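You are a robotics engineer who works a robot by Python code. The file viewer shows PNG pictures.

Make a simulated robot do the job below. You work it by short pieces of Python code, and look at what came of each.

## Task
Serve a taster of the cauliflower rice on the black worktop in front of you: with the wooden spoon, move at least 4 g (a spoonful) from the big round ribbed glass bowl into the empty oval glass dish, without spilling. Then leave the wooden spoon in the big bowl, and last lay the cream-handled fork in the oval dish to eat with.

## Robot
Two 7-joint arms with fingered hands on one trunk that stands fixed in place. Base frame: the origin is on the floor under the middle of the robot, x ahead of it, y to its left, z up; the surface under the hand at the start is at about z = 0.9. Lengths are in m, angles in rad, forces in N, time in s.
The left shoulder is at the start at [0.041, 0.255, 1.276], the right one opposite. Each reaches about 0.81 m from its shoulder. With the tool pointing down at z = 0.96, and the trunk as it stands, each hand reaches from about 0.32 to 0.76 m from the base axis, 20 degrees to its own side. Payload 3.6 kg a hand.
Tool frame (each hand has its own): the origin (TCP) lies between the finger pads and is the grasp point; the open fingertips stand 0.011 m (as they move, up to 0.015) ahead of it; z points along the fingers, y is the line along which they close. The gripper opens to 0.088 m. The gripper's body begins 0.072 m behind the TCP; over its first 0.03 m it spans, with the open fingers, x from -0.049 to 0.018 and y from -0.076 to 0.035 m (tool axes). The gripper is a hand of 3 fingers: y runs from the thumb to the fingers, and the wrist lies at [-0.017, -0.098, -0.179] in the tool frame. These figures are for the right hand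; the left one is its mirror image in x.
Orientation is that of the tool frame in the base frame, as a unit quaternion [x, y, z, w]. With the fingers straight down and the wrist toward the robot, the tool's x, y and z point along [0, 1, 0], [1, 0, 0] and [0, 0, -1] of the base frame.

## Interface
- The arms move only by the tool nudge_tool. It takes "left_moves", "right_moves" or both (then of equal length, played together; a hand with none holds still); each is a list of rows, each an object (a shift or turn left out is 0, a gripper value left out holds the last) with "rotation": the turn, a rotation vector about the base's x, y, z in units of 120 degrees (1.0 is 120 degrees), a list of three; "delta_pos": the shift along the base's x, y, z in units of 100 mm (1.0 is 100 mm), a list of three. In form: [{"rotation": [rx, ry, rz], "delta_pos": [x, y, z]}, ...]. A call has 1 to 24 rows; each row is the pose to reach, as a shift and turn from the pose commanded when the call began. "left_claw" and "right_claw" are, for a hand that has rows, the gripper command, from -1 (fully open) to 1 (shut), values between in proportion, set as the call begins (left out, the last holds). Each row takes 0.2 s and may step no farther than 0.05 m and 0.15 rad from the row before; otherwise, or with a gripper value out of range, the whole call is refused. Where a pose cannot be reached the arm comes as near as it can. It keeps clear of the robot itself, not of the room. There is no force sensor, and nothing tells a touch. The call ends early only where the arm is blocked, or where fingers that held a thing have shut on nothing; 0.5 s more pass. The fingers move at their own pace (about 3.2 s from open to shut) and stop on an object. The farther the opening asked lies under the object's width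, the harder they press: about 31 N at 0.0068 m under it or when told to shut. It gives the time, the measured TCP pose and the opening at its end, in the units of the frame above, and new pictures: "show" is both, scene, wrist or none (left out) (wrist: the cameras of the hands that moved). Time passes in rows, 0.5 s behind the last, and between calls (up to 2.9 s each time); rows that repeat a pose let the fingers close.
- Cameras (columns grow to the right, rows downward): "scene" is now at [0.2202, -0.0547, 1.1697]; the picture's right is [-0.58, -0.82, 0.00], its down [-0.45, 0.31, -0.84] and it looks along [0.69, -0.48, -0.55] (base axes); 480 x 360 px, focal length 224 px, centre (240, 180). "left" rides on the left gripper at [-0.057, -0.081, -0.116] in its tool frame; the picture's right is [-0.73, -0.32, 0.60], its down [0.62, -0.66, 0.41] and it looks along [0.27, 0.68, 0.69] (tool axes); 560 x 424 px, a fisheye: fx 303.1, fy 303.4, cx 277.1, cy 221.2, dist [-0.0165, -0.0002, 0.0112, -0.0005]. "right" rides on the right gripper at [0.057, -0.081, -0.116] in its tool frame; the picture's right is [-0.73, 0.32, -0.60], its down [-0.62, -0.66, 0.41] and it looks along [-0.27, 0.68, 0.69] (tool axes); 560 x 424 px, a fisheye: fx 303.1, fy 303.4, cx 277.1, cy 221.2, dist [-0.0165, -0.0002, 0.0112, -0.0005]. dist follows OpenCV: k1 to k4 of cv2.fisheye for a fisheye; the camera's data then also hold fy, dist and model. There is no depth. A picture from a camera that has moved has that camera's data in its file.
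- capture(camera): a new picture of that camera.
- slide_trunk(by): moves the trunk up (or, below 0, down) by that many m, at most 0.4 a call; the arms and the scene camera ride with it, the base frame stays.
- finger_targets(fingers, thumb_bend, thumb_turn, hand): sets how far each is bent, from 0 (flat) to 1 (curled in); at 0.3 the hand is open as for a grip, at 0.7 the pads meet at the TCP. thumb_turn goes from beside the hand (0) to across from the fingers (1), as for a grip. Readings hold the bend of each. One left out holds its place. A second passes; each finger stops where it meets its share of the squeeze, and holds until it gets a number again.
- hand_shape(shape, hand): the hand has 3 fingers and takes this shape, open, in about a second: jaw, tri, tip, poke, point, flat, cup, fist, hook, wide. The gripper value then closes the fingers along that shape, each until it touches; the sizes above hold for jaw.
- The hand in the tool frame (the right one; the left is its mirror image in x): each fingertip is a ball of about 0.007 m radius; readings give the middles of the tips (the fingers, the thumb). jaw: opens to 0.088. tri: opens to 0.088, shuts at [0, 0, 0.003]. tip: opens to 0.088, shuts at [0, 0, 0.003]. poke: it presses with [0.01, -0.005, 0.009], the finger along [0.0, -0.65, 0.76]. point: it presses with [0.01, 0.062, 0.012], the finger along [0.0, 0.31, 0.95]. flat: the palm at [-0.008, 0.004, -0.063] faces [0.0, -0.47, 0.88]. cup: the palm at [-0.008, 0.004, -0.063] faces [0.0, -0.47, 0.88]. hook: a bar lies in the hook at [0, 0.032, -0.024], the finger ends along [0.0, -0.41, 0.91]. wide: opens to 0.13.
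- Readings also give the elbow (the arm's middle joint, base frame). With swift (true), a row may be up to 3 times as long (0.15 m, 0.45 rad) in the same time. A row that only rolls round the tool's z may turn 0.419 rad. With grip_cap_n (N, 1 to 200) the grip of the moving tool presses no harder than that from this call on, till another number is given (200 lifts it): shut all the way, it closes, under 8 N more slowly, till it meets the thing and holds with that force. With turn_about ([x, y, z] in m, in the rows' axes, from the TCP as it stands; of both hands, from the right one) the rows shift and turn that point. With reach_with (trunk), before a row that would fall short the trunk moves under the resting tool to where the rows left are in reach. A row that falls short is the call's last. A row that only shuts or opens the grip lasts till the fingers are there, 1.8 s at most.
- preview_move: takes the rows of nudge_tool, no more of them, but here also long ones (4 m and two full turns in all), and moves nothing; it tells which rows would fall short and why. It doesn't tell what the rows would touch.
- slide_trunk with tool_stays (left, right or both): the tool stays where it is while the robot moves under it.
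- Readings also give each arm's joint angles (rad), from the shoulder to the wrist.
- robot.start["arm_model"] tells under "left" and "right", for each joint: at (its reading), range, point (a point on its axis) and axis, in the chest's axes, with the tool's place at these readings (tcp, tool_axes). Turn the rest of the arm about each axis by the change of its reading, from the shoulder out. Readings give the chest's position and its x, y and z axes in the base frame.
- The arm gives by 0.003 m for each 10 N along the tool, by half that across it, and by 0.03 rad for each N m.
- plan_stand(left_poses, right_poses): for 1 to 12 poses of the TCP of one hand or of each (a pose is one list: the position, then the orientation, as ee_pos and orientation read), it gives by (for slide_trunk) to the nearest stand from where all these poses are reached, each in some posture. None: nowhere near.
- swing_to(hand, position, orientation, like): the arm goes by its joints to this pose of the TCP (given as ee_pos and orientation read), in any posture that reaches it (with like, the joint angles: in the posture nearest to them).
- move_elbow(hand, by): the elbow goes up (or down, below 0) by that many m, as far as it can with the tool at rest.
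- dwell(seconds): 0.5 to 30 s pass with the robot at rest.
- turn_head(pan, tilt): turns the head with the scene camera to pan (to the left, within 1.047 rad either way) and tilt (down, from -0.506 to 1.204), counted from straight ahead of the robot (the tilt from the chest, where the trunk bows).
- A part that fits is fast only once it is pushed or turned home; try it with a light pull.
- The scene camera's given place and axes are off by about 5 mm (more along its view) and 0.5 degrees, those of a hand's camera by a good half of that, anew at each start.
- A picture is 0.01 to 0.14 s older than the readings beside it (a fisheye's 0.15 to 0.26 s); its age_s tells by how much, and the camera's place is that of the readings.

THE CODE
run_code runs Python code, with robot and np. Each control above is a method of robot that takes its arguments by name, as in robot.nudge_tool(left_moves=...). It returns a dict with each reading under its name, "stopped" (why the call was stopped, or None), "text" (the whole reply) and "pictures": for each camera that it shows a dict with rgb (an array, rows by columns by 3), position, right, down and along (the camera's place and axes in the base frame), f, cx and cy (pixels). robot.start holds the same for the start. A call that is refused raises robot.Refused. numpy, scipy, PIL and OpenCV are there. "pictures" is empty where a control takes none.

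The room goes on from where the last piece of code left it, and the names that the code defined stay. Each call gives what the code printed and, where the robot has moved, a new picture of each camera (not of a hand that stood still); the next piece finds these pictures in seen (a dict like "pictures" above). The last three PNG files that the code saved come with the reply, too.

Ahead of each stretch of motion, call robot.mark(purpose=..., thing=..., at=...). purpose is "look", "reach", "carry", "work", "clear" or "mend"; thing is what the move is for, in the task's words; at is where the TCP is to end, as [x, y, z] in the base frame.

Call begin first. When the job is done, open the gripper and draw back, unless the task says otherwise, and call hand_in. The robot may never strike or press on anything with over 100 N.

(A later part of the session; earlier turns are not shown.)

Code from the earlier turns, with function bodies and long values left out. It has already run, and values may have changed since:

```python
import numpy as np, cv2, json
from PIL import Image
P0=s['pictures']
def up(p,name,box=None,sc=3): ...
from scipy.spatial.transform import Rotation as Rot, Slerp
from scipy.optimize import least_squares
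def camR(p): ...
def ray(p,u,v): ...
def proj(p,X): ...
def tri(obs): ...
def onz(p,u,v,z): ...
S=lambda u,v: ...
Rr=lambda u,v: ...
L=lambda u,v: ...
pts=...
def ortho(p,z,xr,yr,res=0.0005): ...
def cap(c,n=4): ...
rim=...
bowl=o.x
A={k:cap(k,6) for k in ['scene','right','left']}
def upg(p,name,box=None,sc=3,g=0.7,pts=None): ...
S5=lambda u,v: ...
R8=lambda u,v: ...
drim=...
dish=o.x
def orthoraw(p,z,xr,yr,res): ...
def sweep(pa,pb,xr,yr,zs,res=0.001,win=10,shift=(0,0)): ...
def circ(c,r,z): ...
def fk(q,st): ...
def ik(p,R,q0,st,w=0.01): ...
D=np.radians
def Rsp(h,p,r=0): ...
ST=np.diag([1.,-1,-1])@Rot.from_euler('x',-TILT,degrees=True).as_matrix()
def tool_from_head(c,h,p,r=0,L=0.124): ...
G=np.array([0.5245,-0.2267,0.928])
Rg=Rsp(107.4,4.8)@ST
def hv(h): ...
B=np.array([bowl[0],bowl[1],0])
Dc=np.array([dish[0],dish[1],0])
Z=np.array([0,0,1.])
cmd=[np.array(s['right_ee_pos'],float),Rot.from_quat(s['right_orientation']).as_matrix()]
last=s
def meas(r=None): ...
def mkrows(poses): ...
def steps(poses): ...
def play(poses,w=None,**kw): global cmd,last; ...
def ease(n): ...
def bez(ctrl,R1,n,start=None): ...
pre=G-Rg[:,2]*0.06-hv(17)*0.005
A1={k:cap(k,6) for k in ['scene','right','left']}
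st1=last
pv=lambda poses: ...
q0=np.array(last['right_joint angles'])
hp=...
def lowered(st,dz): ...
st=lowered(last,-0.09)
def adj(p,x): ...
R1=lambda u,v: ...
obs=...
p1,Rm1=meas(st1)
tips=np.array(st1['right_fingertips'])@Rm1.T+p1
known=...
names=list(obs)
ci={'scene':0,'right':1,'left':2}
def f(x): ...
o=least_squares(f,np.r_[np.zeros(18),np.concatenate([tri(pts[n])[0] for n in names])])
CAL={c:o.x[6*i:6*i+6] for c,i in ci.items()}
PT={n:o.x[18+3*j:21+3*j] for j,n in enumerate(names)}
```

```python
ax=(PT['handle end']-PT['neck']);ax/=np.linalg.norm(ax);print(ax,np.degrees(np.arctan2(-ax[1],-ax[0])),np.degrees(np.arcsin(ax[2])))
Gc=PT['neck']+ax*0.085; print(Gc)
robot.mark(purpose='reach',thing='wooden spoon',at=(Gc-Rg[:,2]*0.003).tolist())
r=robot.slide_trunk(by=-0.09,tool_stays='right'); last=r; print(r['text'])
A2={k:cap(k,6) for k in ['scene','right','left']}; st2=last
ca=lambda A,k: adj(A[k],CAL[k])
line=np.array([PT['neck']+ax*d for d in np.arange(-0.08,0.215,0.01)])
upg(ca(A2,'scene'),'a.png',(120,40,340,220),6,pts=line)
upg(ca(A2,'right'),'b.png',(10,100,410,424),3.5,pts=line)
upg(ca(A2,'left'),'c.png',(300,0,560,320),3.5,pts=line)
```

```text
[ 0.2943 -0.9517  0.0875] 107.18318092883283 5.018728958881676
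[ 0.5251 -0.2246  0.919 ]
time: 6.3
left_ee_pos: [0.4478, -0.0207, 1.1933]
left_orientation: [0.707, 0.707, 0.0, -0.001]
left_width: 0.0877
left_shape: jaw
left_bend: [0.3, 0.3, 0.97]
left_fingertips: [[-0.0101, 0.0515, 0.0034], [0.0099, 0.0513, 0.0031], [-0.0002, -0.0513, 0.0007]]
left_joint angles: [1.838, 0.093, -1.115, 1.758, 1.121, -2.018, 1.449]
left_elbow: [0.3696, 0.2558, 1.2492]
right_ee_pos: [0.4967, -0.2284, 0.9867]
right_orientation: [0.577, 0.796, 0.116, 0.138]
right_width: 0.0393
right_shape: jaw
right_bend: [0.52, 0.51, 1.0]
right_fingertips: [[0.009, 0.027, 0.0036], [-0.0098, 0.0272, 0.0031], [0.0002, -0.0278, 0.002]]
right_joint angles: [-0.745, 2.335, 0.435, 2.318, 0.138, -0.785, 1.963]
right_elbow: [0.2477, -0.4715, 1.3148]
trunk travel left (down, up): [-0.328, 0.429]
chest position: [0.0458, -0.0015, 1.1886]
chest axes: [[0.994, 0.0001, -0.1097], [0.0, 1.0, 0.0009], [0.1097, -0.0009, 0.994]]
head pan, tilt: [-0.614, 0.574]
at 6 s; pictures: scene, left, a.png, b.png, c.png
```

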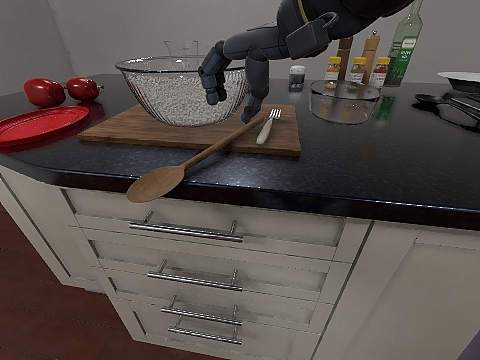

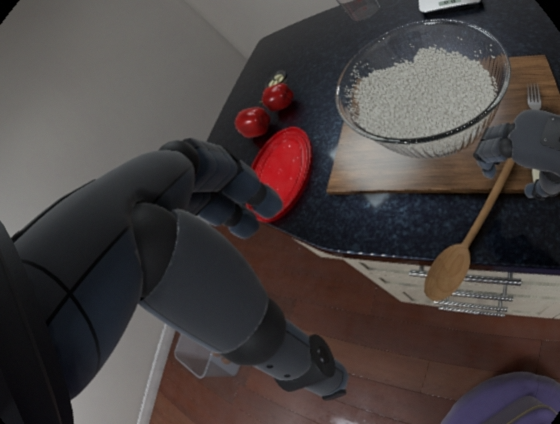

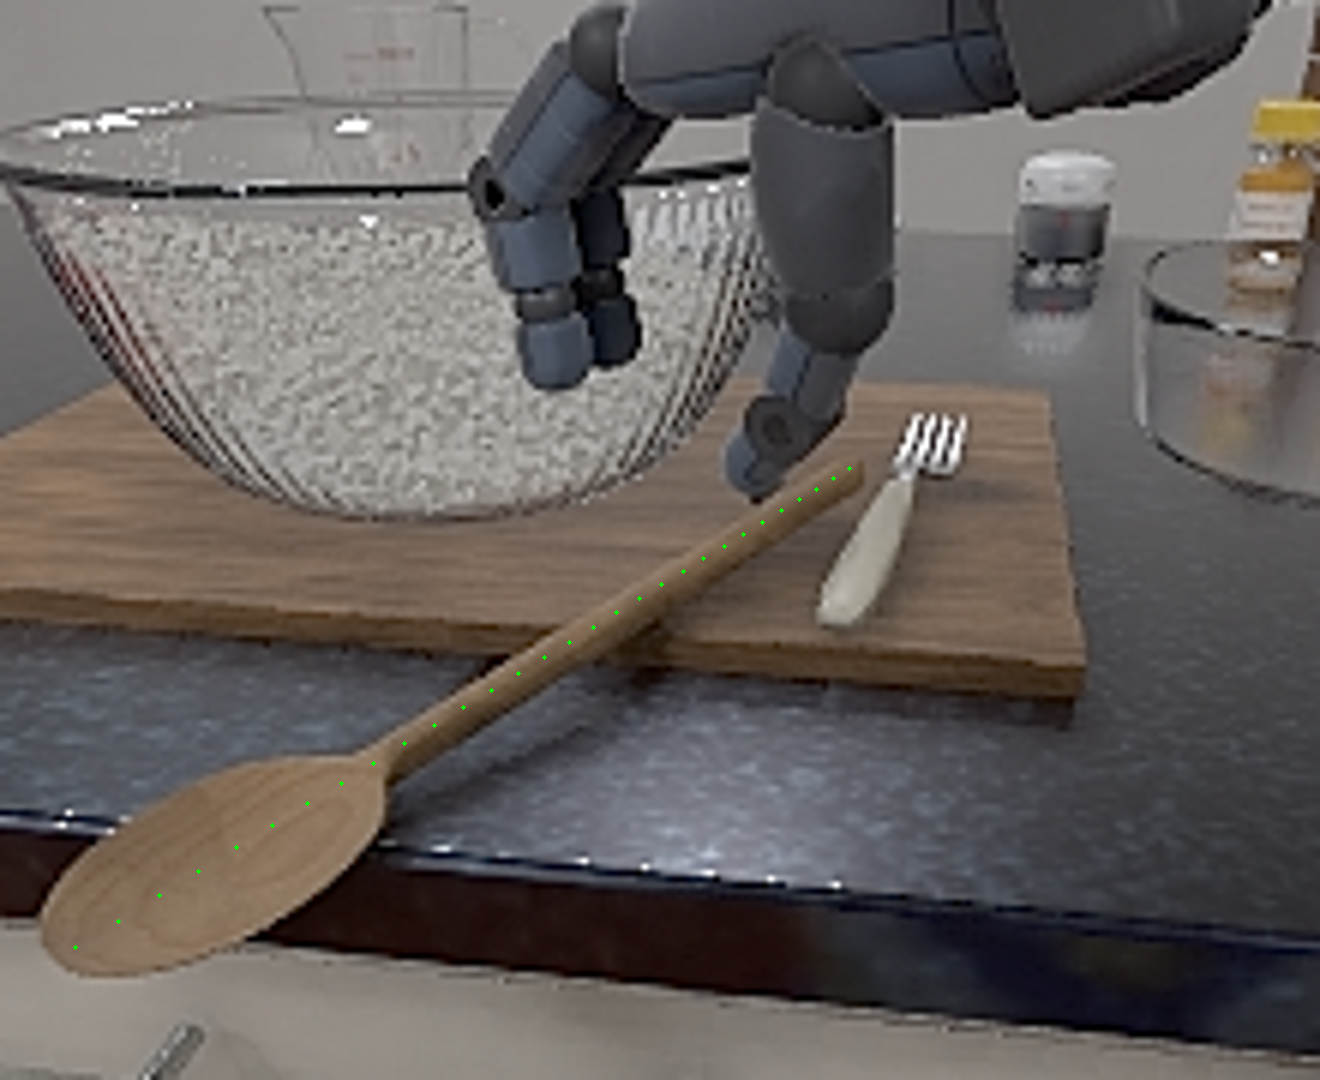

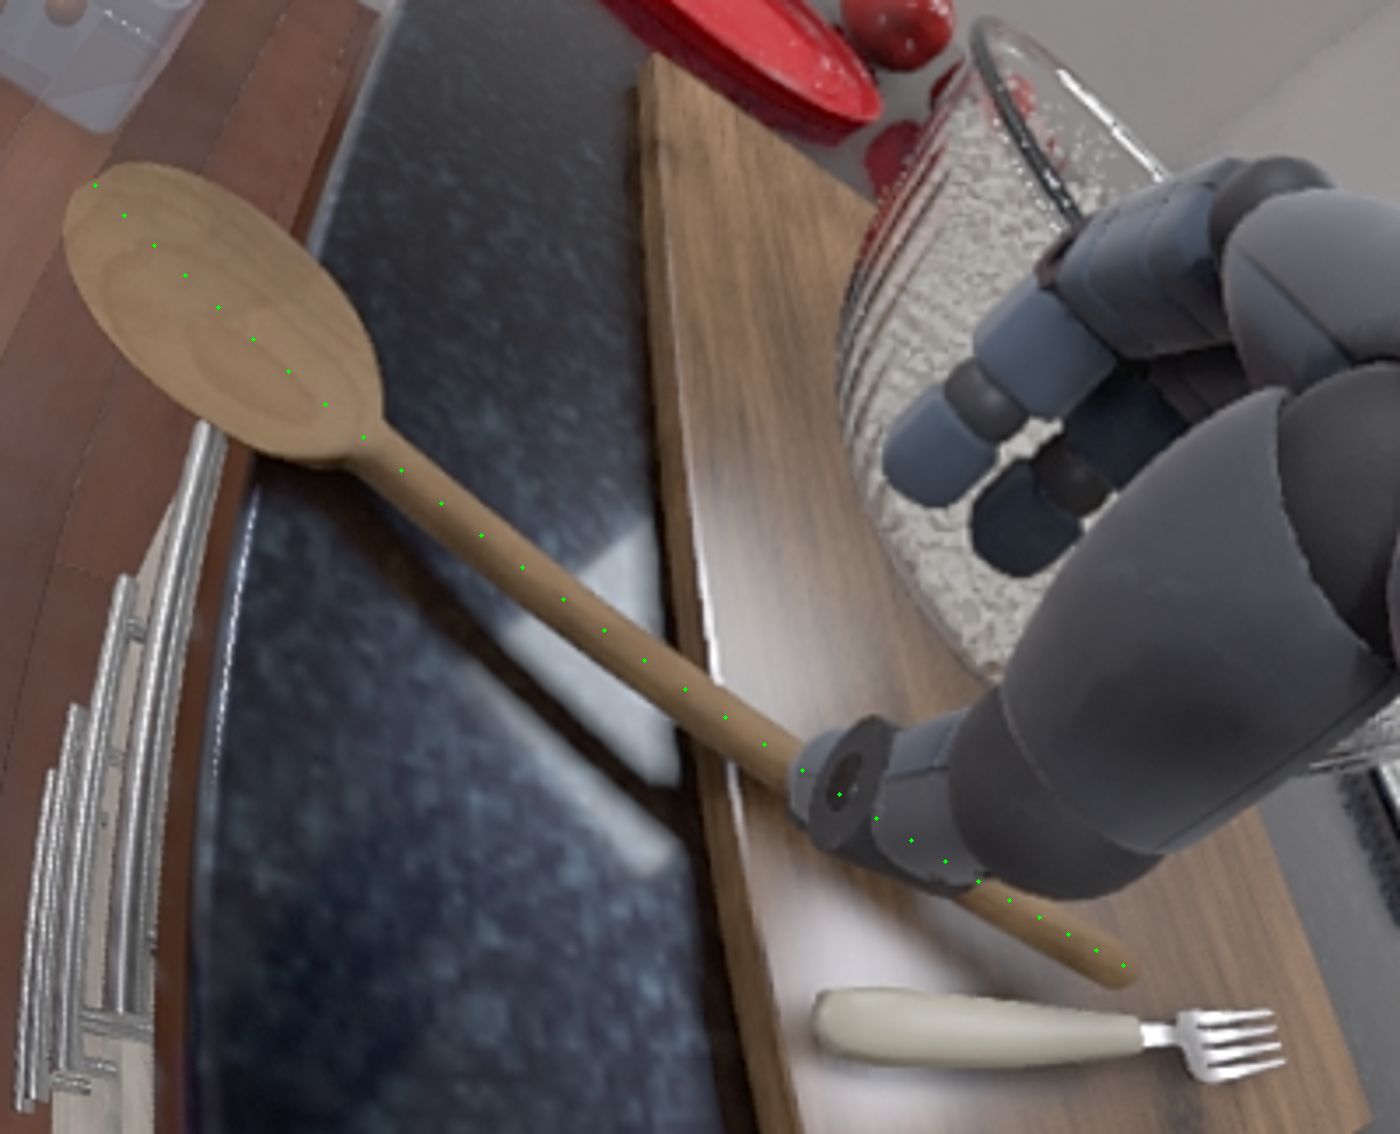

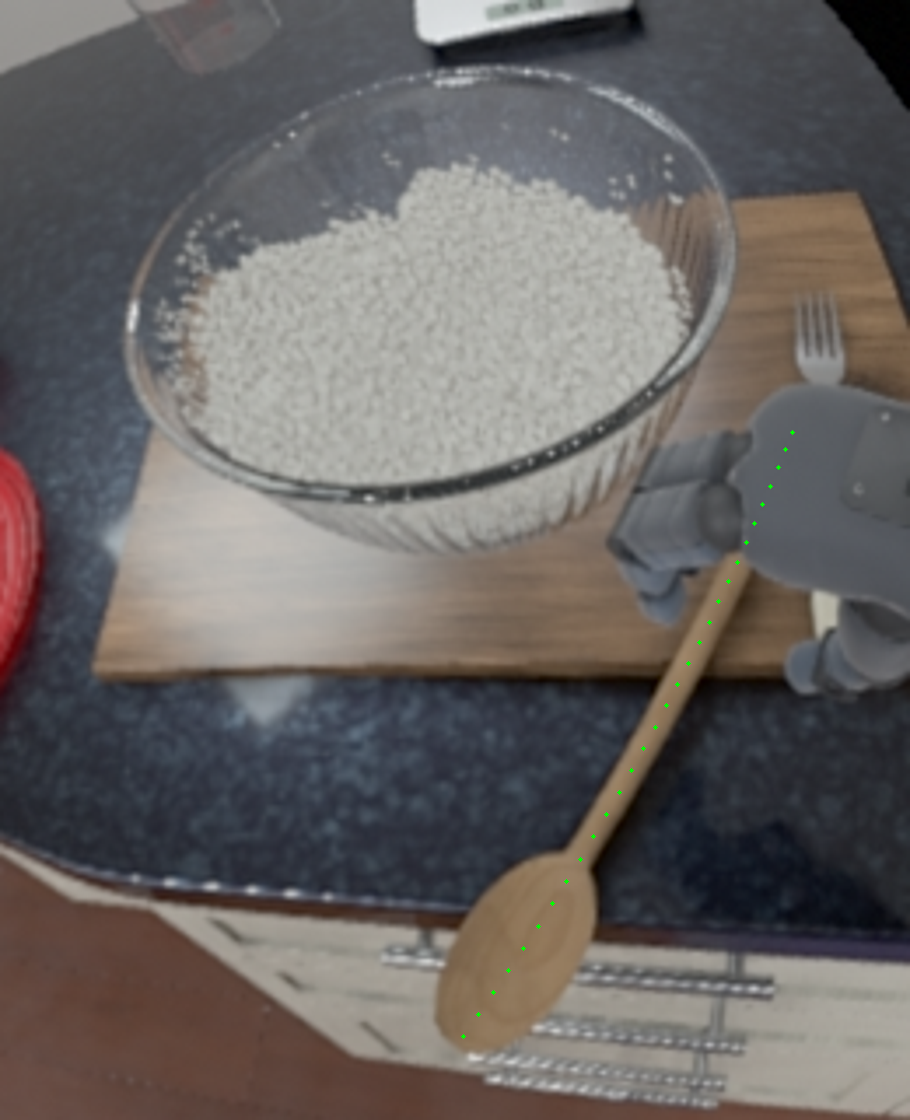

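```python
p,R=meas(); print(np.array(last['right_fingertips'])@R.T+p); print(np.array(last['right_fingertips'])@cmd[1].T+cmd[0])
txt=robot.preview_move(right_moves=[{'delta_pos':[0,0,0]}])['text']; print(txt)
def cmd_from_preview():
    # commanded position, from the fingertips that the preview gives (dithered to beat its rounding)
    acc=[]
    for d in np.arange(5)*0.0002:
        txt=robot.preview_move(right_moves=[{'delta_pos':[d*10]*3}])['text']
        T=np.array(json.loads(txt.split('(base frame): ')[1].split('\n')[0]))
        acc.append((T-d-np.array(last['right_fingertips'])@meas()[1].T).mean(0))
    return np.mean(acc,0)
pc=cmd_from_preview(); print(pc,p,cmd[0])
if np.linalg.norm(pc-p)<np.linalg.norm(pc-cmd[0]): cmd=[p,R]
Gc=PT['neck']+ax*0.085+[0,0,-0.0005]
Rg=Rsp(107.2,5.0)@ST
Gt=Gc-Rg[:,2]*0.0025
path=bez([Gt-Rg[:,2]*0.03,Gt],Rg,7); print(steps(path))
txt=robot.preview_move(right_moves=mkrows(path))['text']; print(txt)
if txt.startswith('every'):
    robot.mark(purpose='reach',thing='wooden spoon',at=Gt.tolist())
    r=play(path,w=0.03)
    A3={k:cap(k,4) for k in ['scene','right','left']}; st3=last
    p,R=meas(); mk=np.vstack([line,np.array(last['right_fingertips'])@R.T+p,p+R[:,2]*0.003])
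    upg(ca(A3,'scene'),'a.png',(160,60,300,180),8,pts=mk)
    upg(ca(A3,'right'),'b.png',(150,150,400,380),4,pts=mk)
    upg(ca(A3,'left'),'c.png',(420,110,560,260),6,pts=mk)
```

```text
[[ 0.5193 -0.2115  0.9919]
 [ 0.5248 -0.2293  0.994 ]
 [ 0.4727 -0.2367  0.9752]]
[[ 0.5213 -0.2128  0.9893]
 [ 0.5269 -0.2306  0.9914]
 [ 0.4747 -0.2381  0.9728]]
every row is in reach
right fingertips at the last pose, as now bent (base frame): [[0.519, -0.211, 0.992], [0.524, -0.23, 0.994], [0.472, -0.237, 0.975]]
[ 0.4962 -0.2283  0.9867] [ 0.4967 -0.2284  0.9867] [ 0.4987 -0.2298  0.9842]
(np.float64(0.015203184862386131), 0.0008696284306795949)
every row is in reach
right fingertips at the last pose, as now bent (base frame): [[0.546, -0.207, 0.926], [0.552, -0.226, 0.928], [0.5, -0.233, 0.909]]
t 8.1 stopped None pos [ 0.5246 -0.224   0.9205] err [ 0.0004  0.0007 -0.0004] [ 0.0023 -0.0032  0.0011] w 0.0302 q [-1.04, 2.379, 0.538, 2.136, -0.021, -0.806, 2.033] tips [[0.0101, 0.0222, 0.0031], [-0.0102, 0.0218, 0.0031], [0.0002, -0.0228, 0.0018]]
at 8 s; pictures: scene, right, a.png, b.png, c.png
```

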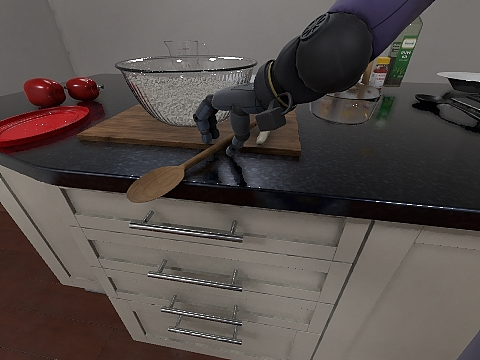

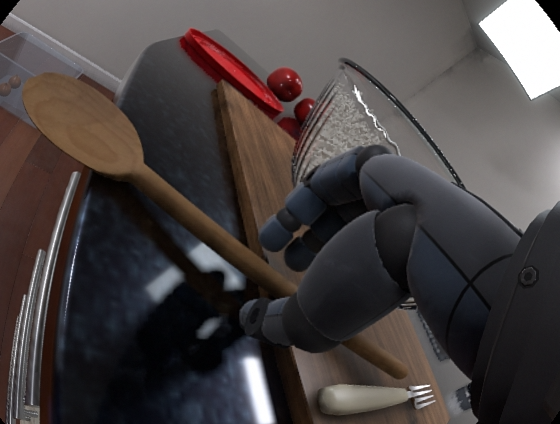

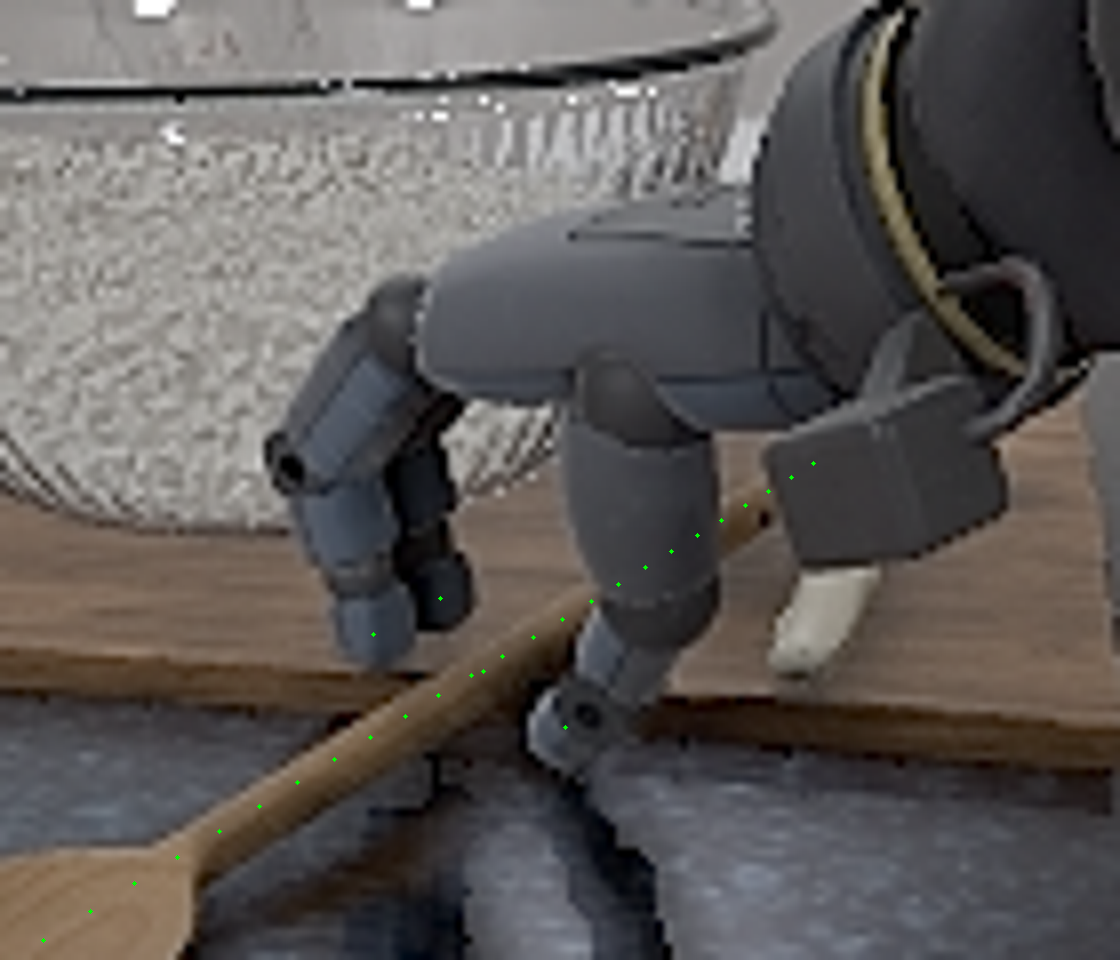

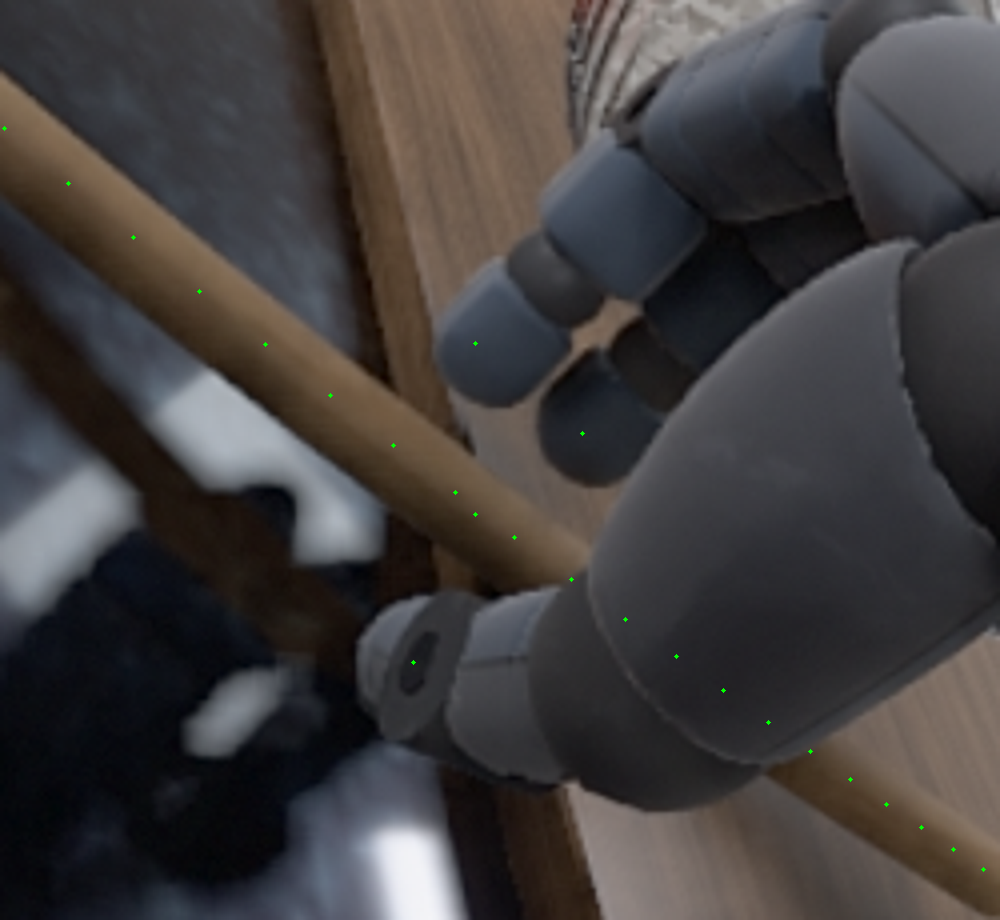

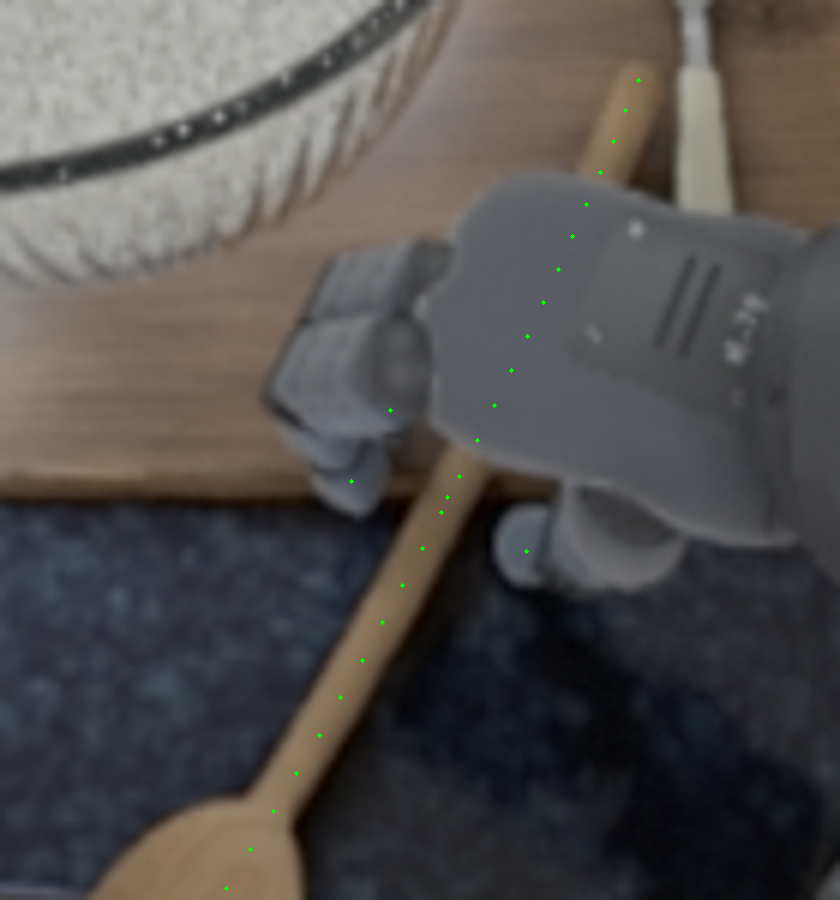

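```python
r=play([tuple(cmd)],w=0.0)
A4={k:cap(k,4) for k in ['scene','right','left']}; st4=last
p,R=meas(); mk=np.vstack([line,np.array(last['right_fingertips'])@R.T+p])
upg(ca(A4,'scene'),'a.png',(120,60,300,210),7,pts=mk)
upg(ca(A4,'right'),'b.png',(0,50,420,400),3,pts=mk)
```

```text
t 10.0 stopped None pos [ 0.5235 -0.2248  0.9195] err [-0.0007 -0.0001 -0.0014] [0.0026 0.0044 0.0008] w 0.0046 q [-1.037, 2.382, 0.536, 2.133, -0.012, -0.801, 2.03] tips [[0.0101, 0.0087, 0.0035], [-0.0102, 0.0075, 0.0031], [-0.0004, -0.0117, 0.0021]]
at 10 s; pictures: scene, right, a.png, b.png
```

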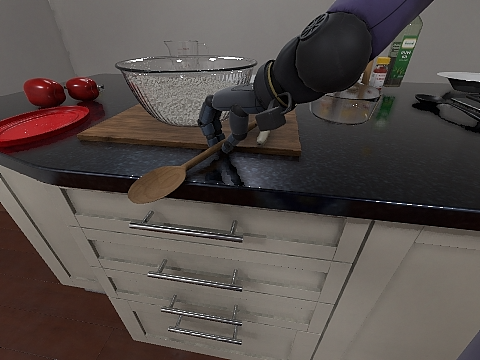

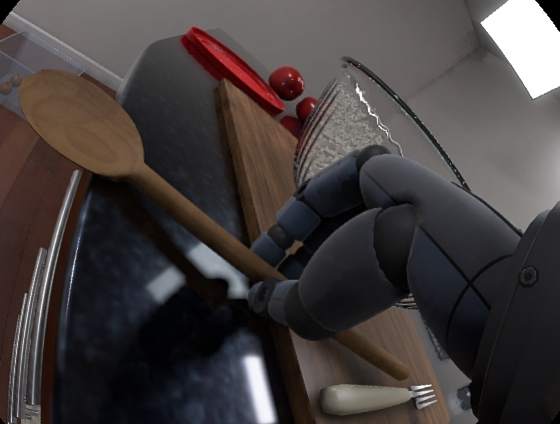

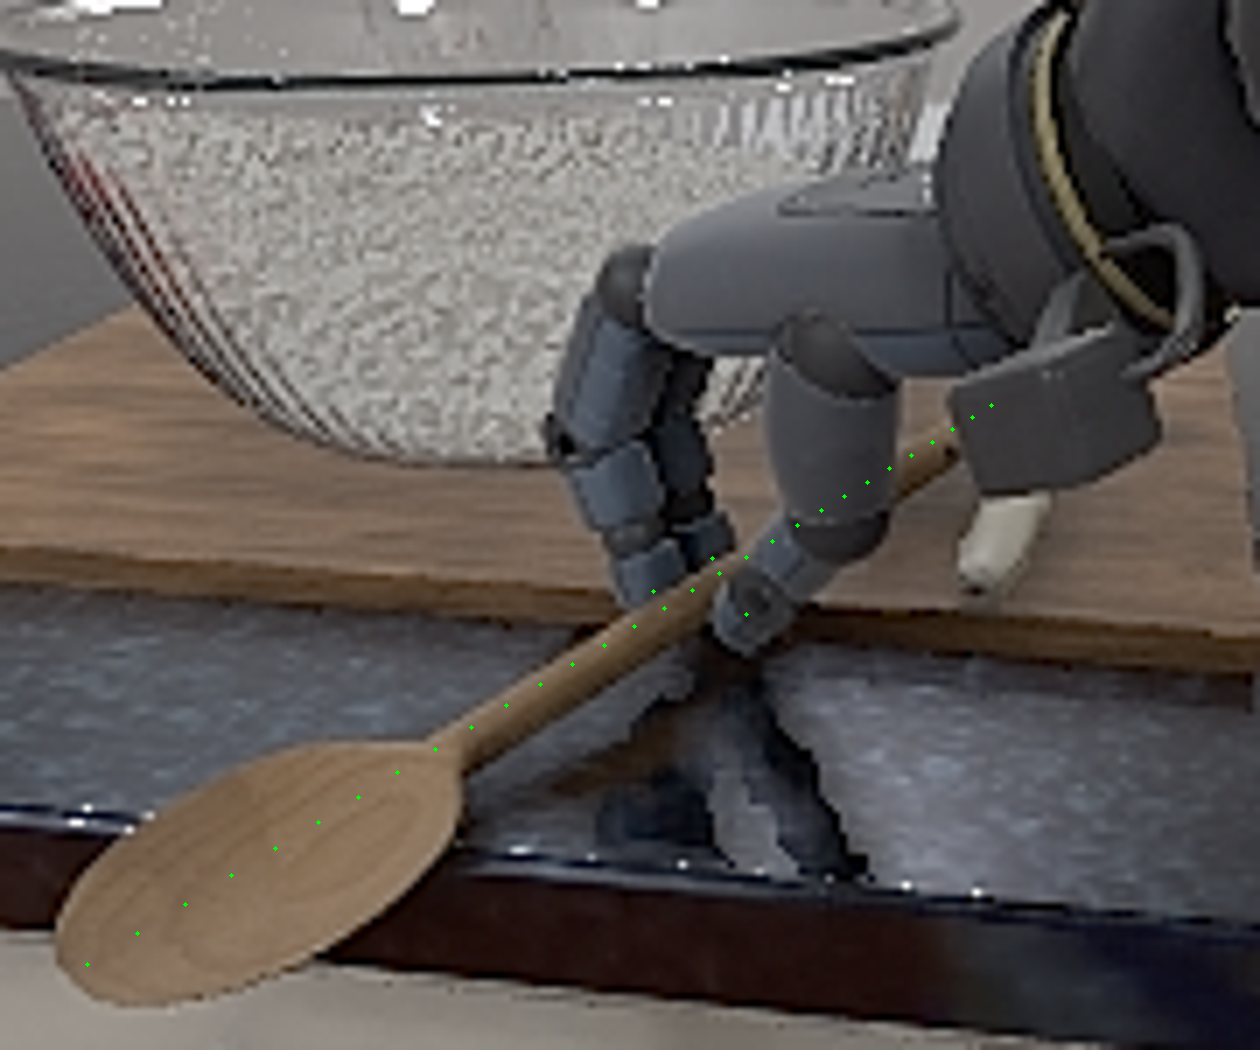

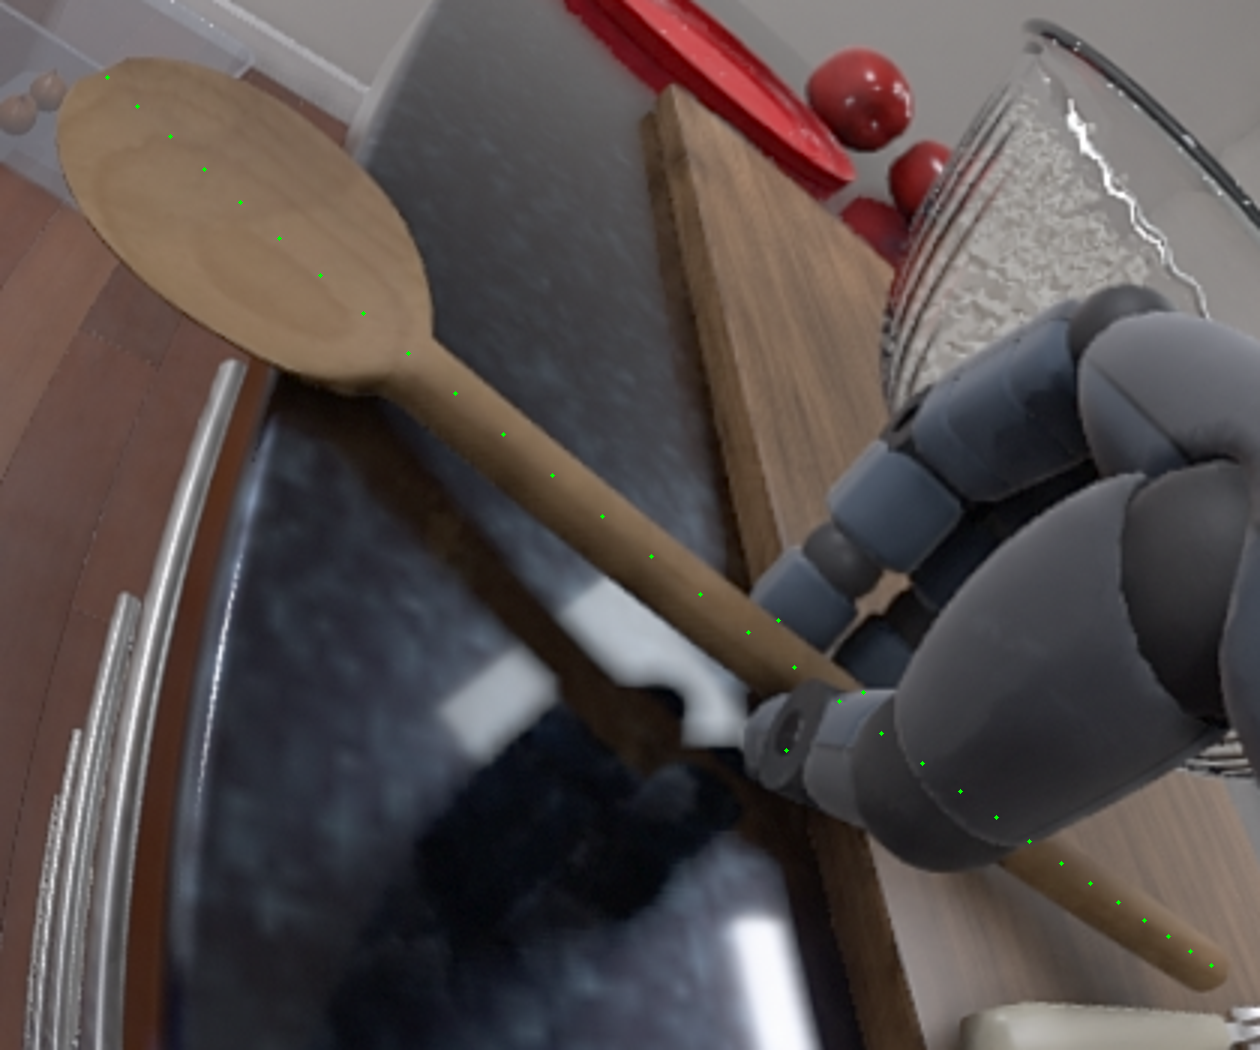

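```python
from scipy.ndimage import map_coordinates
def planeview(p,O,U,V,ur,vr,res=0.00025,g=0.7):
    us=np.arange(ur[0],ur[1],res);vs=np.arange(vr[1],vr[0],-res)
    UU,VV=np.meshgrid(us,vs);X=O+UU.ravel()[:,None]*U+VV.ravel()[:,None]*V
    uv=proj(p,X)-0.5
    im=cv2.remap(np.asarray(p['rgb']).astype(np.float32),uv[:,0].reshape(UU.shape).astype(np.float32),uv[:,1].reshape(UU.shape).astype(np.float32),cv2.INTER_CUBIC)
    im=(255*(np.clip(im,0,255)/255)**g).astype(np.uint8)
    for u in np.arange(np.ceil(ur[0]*100)/100,ur[1],0.01):
        for v in np.arange(np.ceil(vr[0]*100)/100,vr[1],0.01):
            cv2.circle(im,(int(round((u-ur[0])/res)),int(round((vr[1]-v)/res))),2 if abs(v)<1e-6 or abs(u)<1e-6 else 1,(0,255,0),-1)
    return im
p,R=meas(); O=p+R[:,2]*0.003; Rs=R@ST.T
ims=[]
for k in ['scene','right','left']:
    c=ca(A4,k); d=O-c['position']; n=np.cross(Rs[:,0],d); n/=np.linalg.norm(n); print(k,'normal in tool',n@R)
    ims.append(planeview(c,O,Rs[:,0],n,(-0.14,0.18),(-0.035,0.035)))
Image.fromarray(np.vstack(ims)).save('a.png')
Image.fromarray(np.vstack([planeview(ca(A4,k),O,Rs[:,0],Rs[:,1],(-0.14,0.18),(-0.04,0.04)) for k in ['scene','right','left']])).save('b.png')
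```

```text
scene normal in tool [ 0.     -0.8367  0.5477]
right normal in tool [ 0.     -0.8285  0.56  ]
left normal in tool [ 0.     -0.9954 -0.0958]
at 10 s; pictures: a.png, b.png
```

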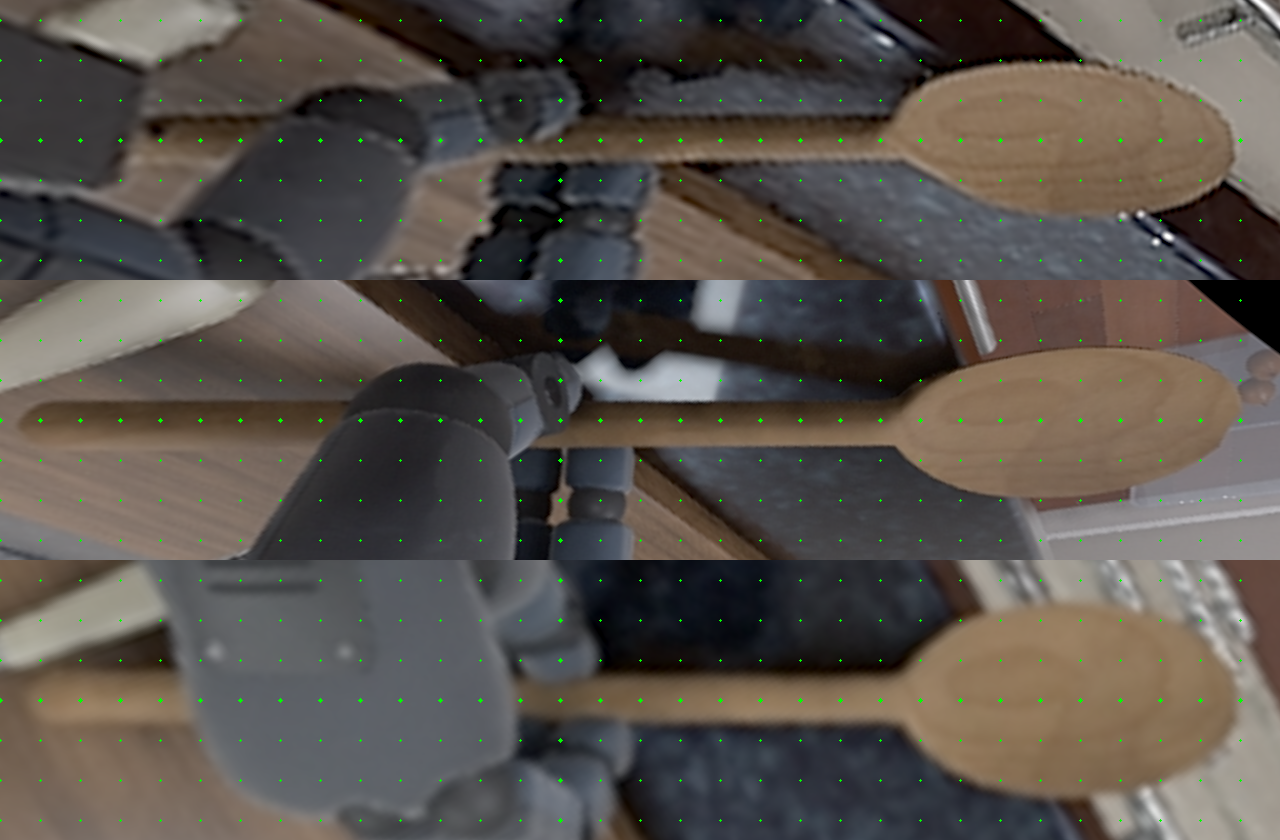

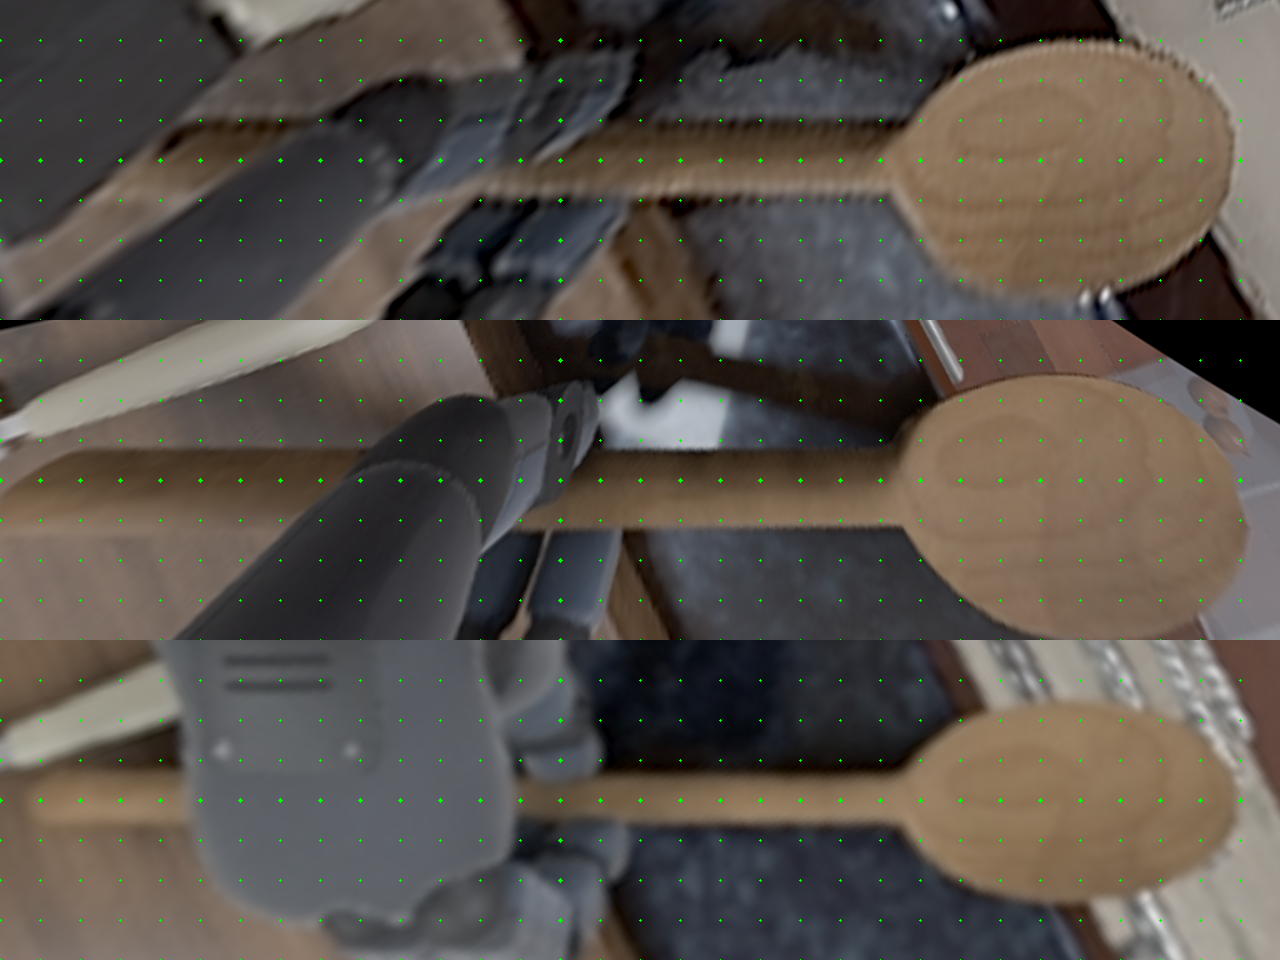

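```python
def fix(o):
    p,u,v=o
    for AA in [P0,A,A1,A2,A3,A4]:
        for k in AA:
            if p is AA[k]: return (ca(AA,k),u,v)
L2=lambda u,v:(A2['left'],300+u/3.5,v/3.5); S2=lambda u,v:(A2['scene'],120+u/6,40+v/6); R4=lambda u,v:(A4['right'],u/3,50+v/3)
rim2=[fix(o) for o in rim+[L2(131,330),L2(175,425),L2(270,483),L2(400,493),L2(560,451),L2(690,355),L2(733,245),L2(680,140),L2(600,85),L2(490,70),L2(330,105),L2(200,200),S2(60,180),S2(200,194),S2(400,191),S2(700,172),S2(350,96),S2(150,107),R4(1035,26),R4(1150,100),R4(1230,185)]]
tt=np.linspace(0,2*np.pi,1500)
def curvefit(fn,x0,obs):
    def f(x):
        C=fn(x);out=[]
        for p,u,v in obs:
            o,d=ray(p,u,v);w=C-o;e=w-np.outer(w@d,d);i=np.argmin((e**2).sum(1));tg=C[(i+1)%(len(C)-1)]-C[i-2];n=np.cross(d,tg);n/=np.linalg.norm(n);out.append(e[i]@n)
        return np.array(out)
    o=least_squares(f,x0,diff_step=1e-4);print(o.x,np.round(o.fun*1000,1));return o.x
bowl=curvefit(lambda x:np.stack([x[0]+x[3]*np.cos(tt),x[1]+x[3]*np.sin(tt),0*tt+x[2]],1),bowl,rim2)
ell=lambda x:np.stack([x[0]+x[3]*np.cos(tt)*np.cos(x[5])-x[4]*np.sin(tt)*np.sin(x[5]),x[1]+x[3]*np.cos(tt)*np.sin(x[5])+x[4]*np.sin(tt)*np.cos(x[5]),0*tt+x[2]],1)
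drim2=[fix(o) for o in drim+[S2(1143,280),S2(1175,317),S2(1250,338),S2(1200,247)]]
dish=curvefit(ell,dish,drim2)
B=np.array([bowl[0],bowl[1],0]);Dc=np.array([dish[0],dish[1],0])
TILT=8; ST=np.diag([1.,-1,-1])@Rot.from_euler('x',-TILT,degrees=True).as_matrix()
H=95;HD=55
scoop=[tool_from_head(B-0.05*hv(H)+1.06*Z,H,30),tool_from_head(B-0.04*hv(H)+1.01*Z,H,40),tool_from_head(B+0.02*hv(H)+0.97*Z,H,25),tool_from_head(B+0.04*hv(H)+1.0*Z,H,10),tool_from_head(B+0.03*hv(H)+1.05*Z,H,0),tool_from_head(Dc+1.0*Z,HD,0),tool_from_head(Dc+0.965*Z,HD,70,10)]
for via in [[0.48,-0.33,1.1],[0.47,-0.42,1.1],[0.45,-0.45,1.1],[0.45,-0.48,1.06],[0.42,-0.48,1.1]]:
    print(via); pv([(np.array([0.48,-0.26,1.03]),Rg),(np.array(via),Rg)]+scoop)
q=np.array(last['right_joint angles'])
for p,R in scoop:
    q,e=ik(p,R,q,last);print(p,q,round(e,3))
q=np.array([0.96,0.52,-0.6,1.42,-0.09,-1.3,0.18])
for p,R in scoop:
    q,e=ik(p,R,q,last);print(p,q,round(e,3),fk(q,last)[2][3])
```

```text
[ 0.6939 -0.2596  1.0257  0.1341] [-0.1 -0.3  0.   1.2 -0.3 -0.2  0.7  2.2  2.3 -1.2 -0.  -0.2 -1.4 -3.1 -1.   1.2  3.9  0.8 -1.  -1.6  0.  -1.4 -0.   0.5 -0.1 -0.6 -1.7  0.9  0.1 -0.  -0.9
 -0.4 -1.6 -0.5 -1.1  3.3  1.1  1.   1.1  0.2 -1.   1.6 -1.9 -1.5 -1.4  1.1 -0.9 -1.8 -0.9 -1.3 -0.5 -1.1 -1.3 -0.4 -0.8]
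[ 0.546  -0.584   0.9613  0.1113  0.0768 -0.7754] [-0.8 -1.6  0.4  0.8 -1.5 -1.4 -0.5 -1.5 -1.9 -0.1 -2.4  2.4  0.8  0.1  0.6  0.4  0.4 -1.1 -0.9  1.7 -0.  -0.2  0.1  1.1  1.9  0.6 -1.9 -0.3  0.2]
[0.48, -0.33, 1.1]
every row is in reach
right fingertips at the last pose, as now bent (base frame): [[0.53, -0.621, 1.072], [0.526, -0.626, 1.091], [0.512, -0.611, 1.082]]
[0.47, -0.42, 1.1]
every row is in reach
right fingertips at the last pose, as now bent (base frame): [[0.53, -0.621, 1.072], [0.526, -0.626, 1.091], [0.512, -0.611, 1.082]]
[0.45, -0.45, 1.1]
every row is in reach
right fingertips at the last pose, as now bent (base frame): [[0.53, -0.621, 1.072], [0.526, -0.626, 1.091], [0.512, -0.611, 1.082]]
[0.45, -0.48, 1.06]
every row is in reach
right fingertips at the last pose, as now bent (base frame): [[0.53, -0.621, 1.072], [0.526, -0.626, 1.091], [0.512, -0.611, 1.082]]
[0.42, -0.48, 1.1]
every row is in reach
right fingertips at the last pose, as now bent (base frame): [[0.53, -0.621, 1.072], [0.526, -0.626, 1.091], [0.512, -0.611, 1.082]]
[ 0.707  -0.4149  1.1246] [-0.9761  2.4709  0.9428  1.1569  1.2769 -0.8474  0.3696] 0.001
[ 0.705  -0.3922  1.092 ] [-1.0342  2.5149  0.9313  1.2725  0.9929 -0.9366  0.5698] 0.001
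[ 0.7014 -0.3504  1.0251] [-1.1004  2.5304  0.8839  1.2868  1.0937 -0.7732  0.7586] 0.001
[ 0.7006 -0.3409  1.0245] [-1.0757  2.4972  0.8446  1.2406  1.4058 -0.6     0.6574] 0.001
[ 0.7016 -0.3533  1.053 ] [-1.0397  2.4554  0.8421  1.1542  1.7996 -0.5591  0.3653] 0.001
[ 0.4746 -0.6853  1.003 ] [-0.6167  1.5261  0.6961  1.4827  1.0865 -0.8706  0.6687] 0.0
[ 0.5234 -0.6165  1.0825] [-0.9515  2.3867  0.5283  1.3088  0.9284 -1.5839  0.7239] 0.0
[ 0.707  -0.4149  1.1246] [ 1.352   0.5042 -0.4879  1.1562  0.3285 -1.4011 -0.2004] 0.0 [ 0.3361 -0.393   1.1223]
[ 0.705  -0.3922  1.092 ] [ 1.2659  0.5032 -0.6086  1.2721  0.1925 -1.3883 -0.1254] 0.0 [ 0.3302 -0.3901  1.0968]
[ 0.7014 -0.3504  1.0251] [ 1.1455  0.4699 -0.5452  1.2864  0.296  -1.3378  0.025 ] 0.0 [ 0.321  -0.3821  1.0643]
[ 0.7006 -0.3409  1.0245] [ 1.1452  0.4769 -0.4521  1.2401  0.4897 -1.3186  0.0586] 0.0 [ 0.3199 -0.3862  1.0664]
[ 0.7016 -0.3533  1.053 ] [ 1.2129  0.5072 -0.3968  1.1538  0.661  -1.33    0.0392] 0.0 [ 0.3235 -0.396   1.0868]
[ 0.4746 -0.6853  1.003 ] [ 0.4563  0.8721  0.4877  1.4828  0.525  -1.4145  0.1163] 0.0 [ 0.152  -0.5019  1.0177]
[ 0.5234 -0.6165  1.0825] [ 0.9551  0.5131 -0.1132  1.3084 -0.7909 -1.6661 -0.3543] 0.0 [ 0.287  -0.4046  1.0284]
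at 10 s; pictures: scene
```

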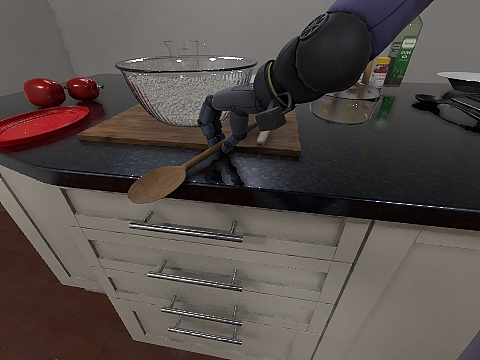

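```python
Rl=Rsp(103,0)@ST
pl=np.array([0.485,-0.31,1.072])
path=bez([cmd[0]+[-0.012,-0.003,0.045],[0.475,-0.25,1.03],pl],Rl,11); print(steps(path))
robot.mark(purpose='carry',thing='wooden spoon',at=scoop[0][0].tolist())
r=play(path)
def look(n=4):
    return {k:adj(cap(k,n),CAL[k]) for k in ['scene','right','left']}
A5=look(); st5=last
def spoonviews(AA):
    p,R=meas(); O=p+R[:,2]*0.003; Rs=R@ST.T; ims=[]
    for k in ['scene','right','left']:
        c=AA[k]; d=O-c['position']; n=np.cross(Rs[:,0],d); n/=np.linalg.norm(n); print(k,'view angle from the face normal',np.degrees(np.arctan2(-d@Rs[:,1],-d@Rs[:,2])))
        ims.append(planeview(c,O,Rs[:,0],n,(-0.14,0.18),(-0.035,0.035)))
    Image.fromarray(np.vstack(ims)).save('a.png')
spoonviews(A5)
```

```text
(np.float64(0.025722279049555454), 0.03279050158991993)
t 13.4 stopped None pos [ 0.4857 -0.3109  1.0719] err [ 0.0007 -0.0009 -0.0001] [0.0002 0.0086 0.0005] w 0.0046 q [-0.168, 2.41, 0.065, 2.197, 1.189, -0.293, 1.204] tips [[0.0101, 0.0087, 0.0035], [-0.0102, 0.0075, 0.0031], [-0.0004, -0.0117, 0.0021]]
scene view angle from the face normal 89.8947875963192
right view angle from the face normal 42.122032380587065
left view angle from the face normal 14.638489557888139
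at 13 s; pictures: scene, right, a.png
```

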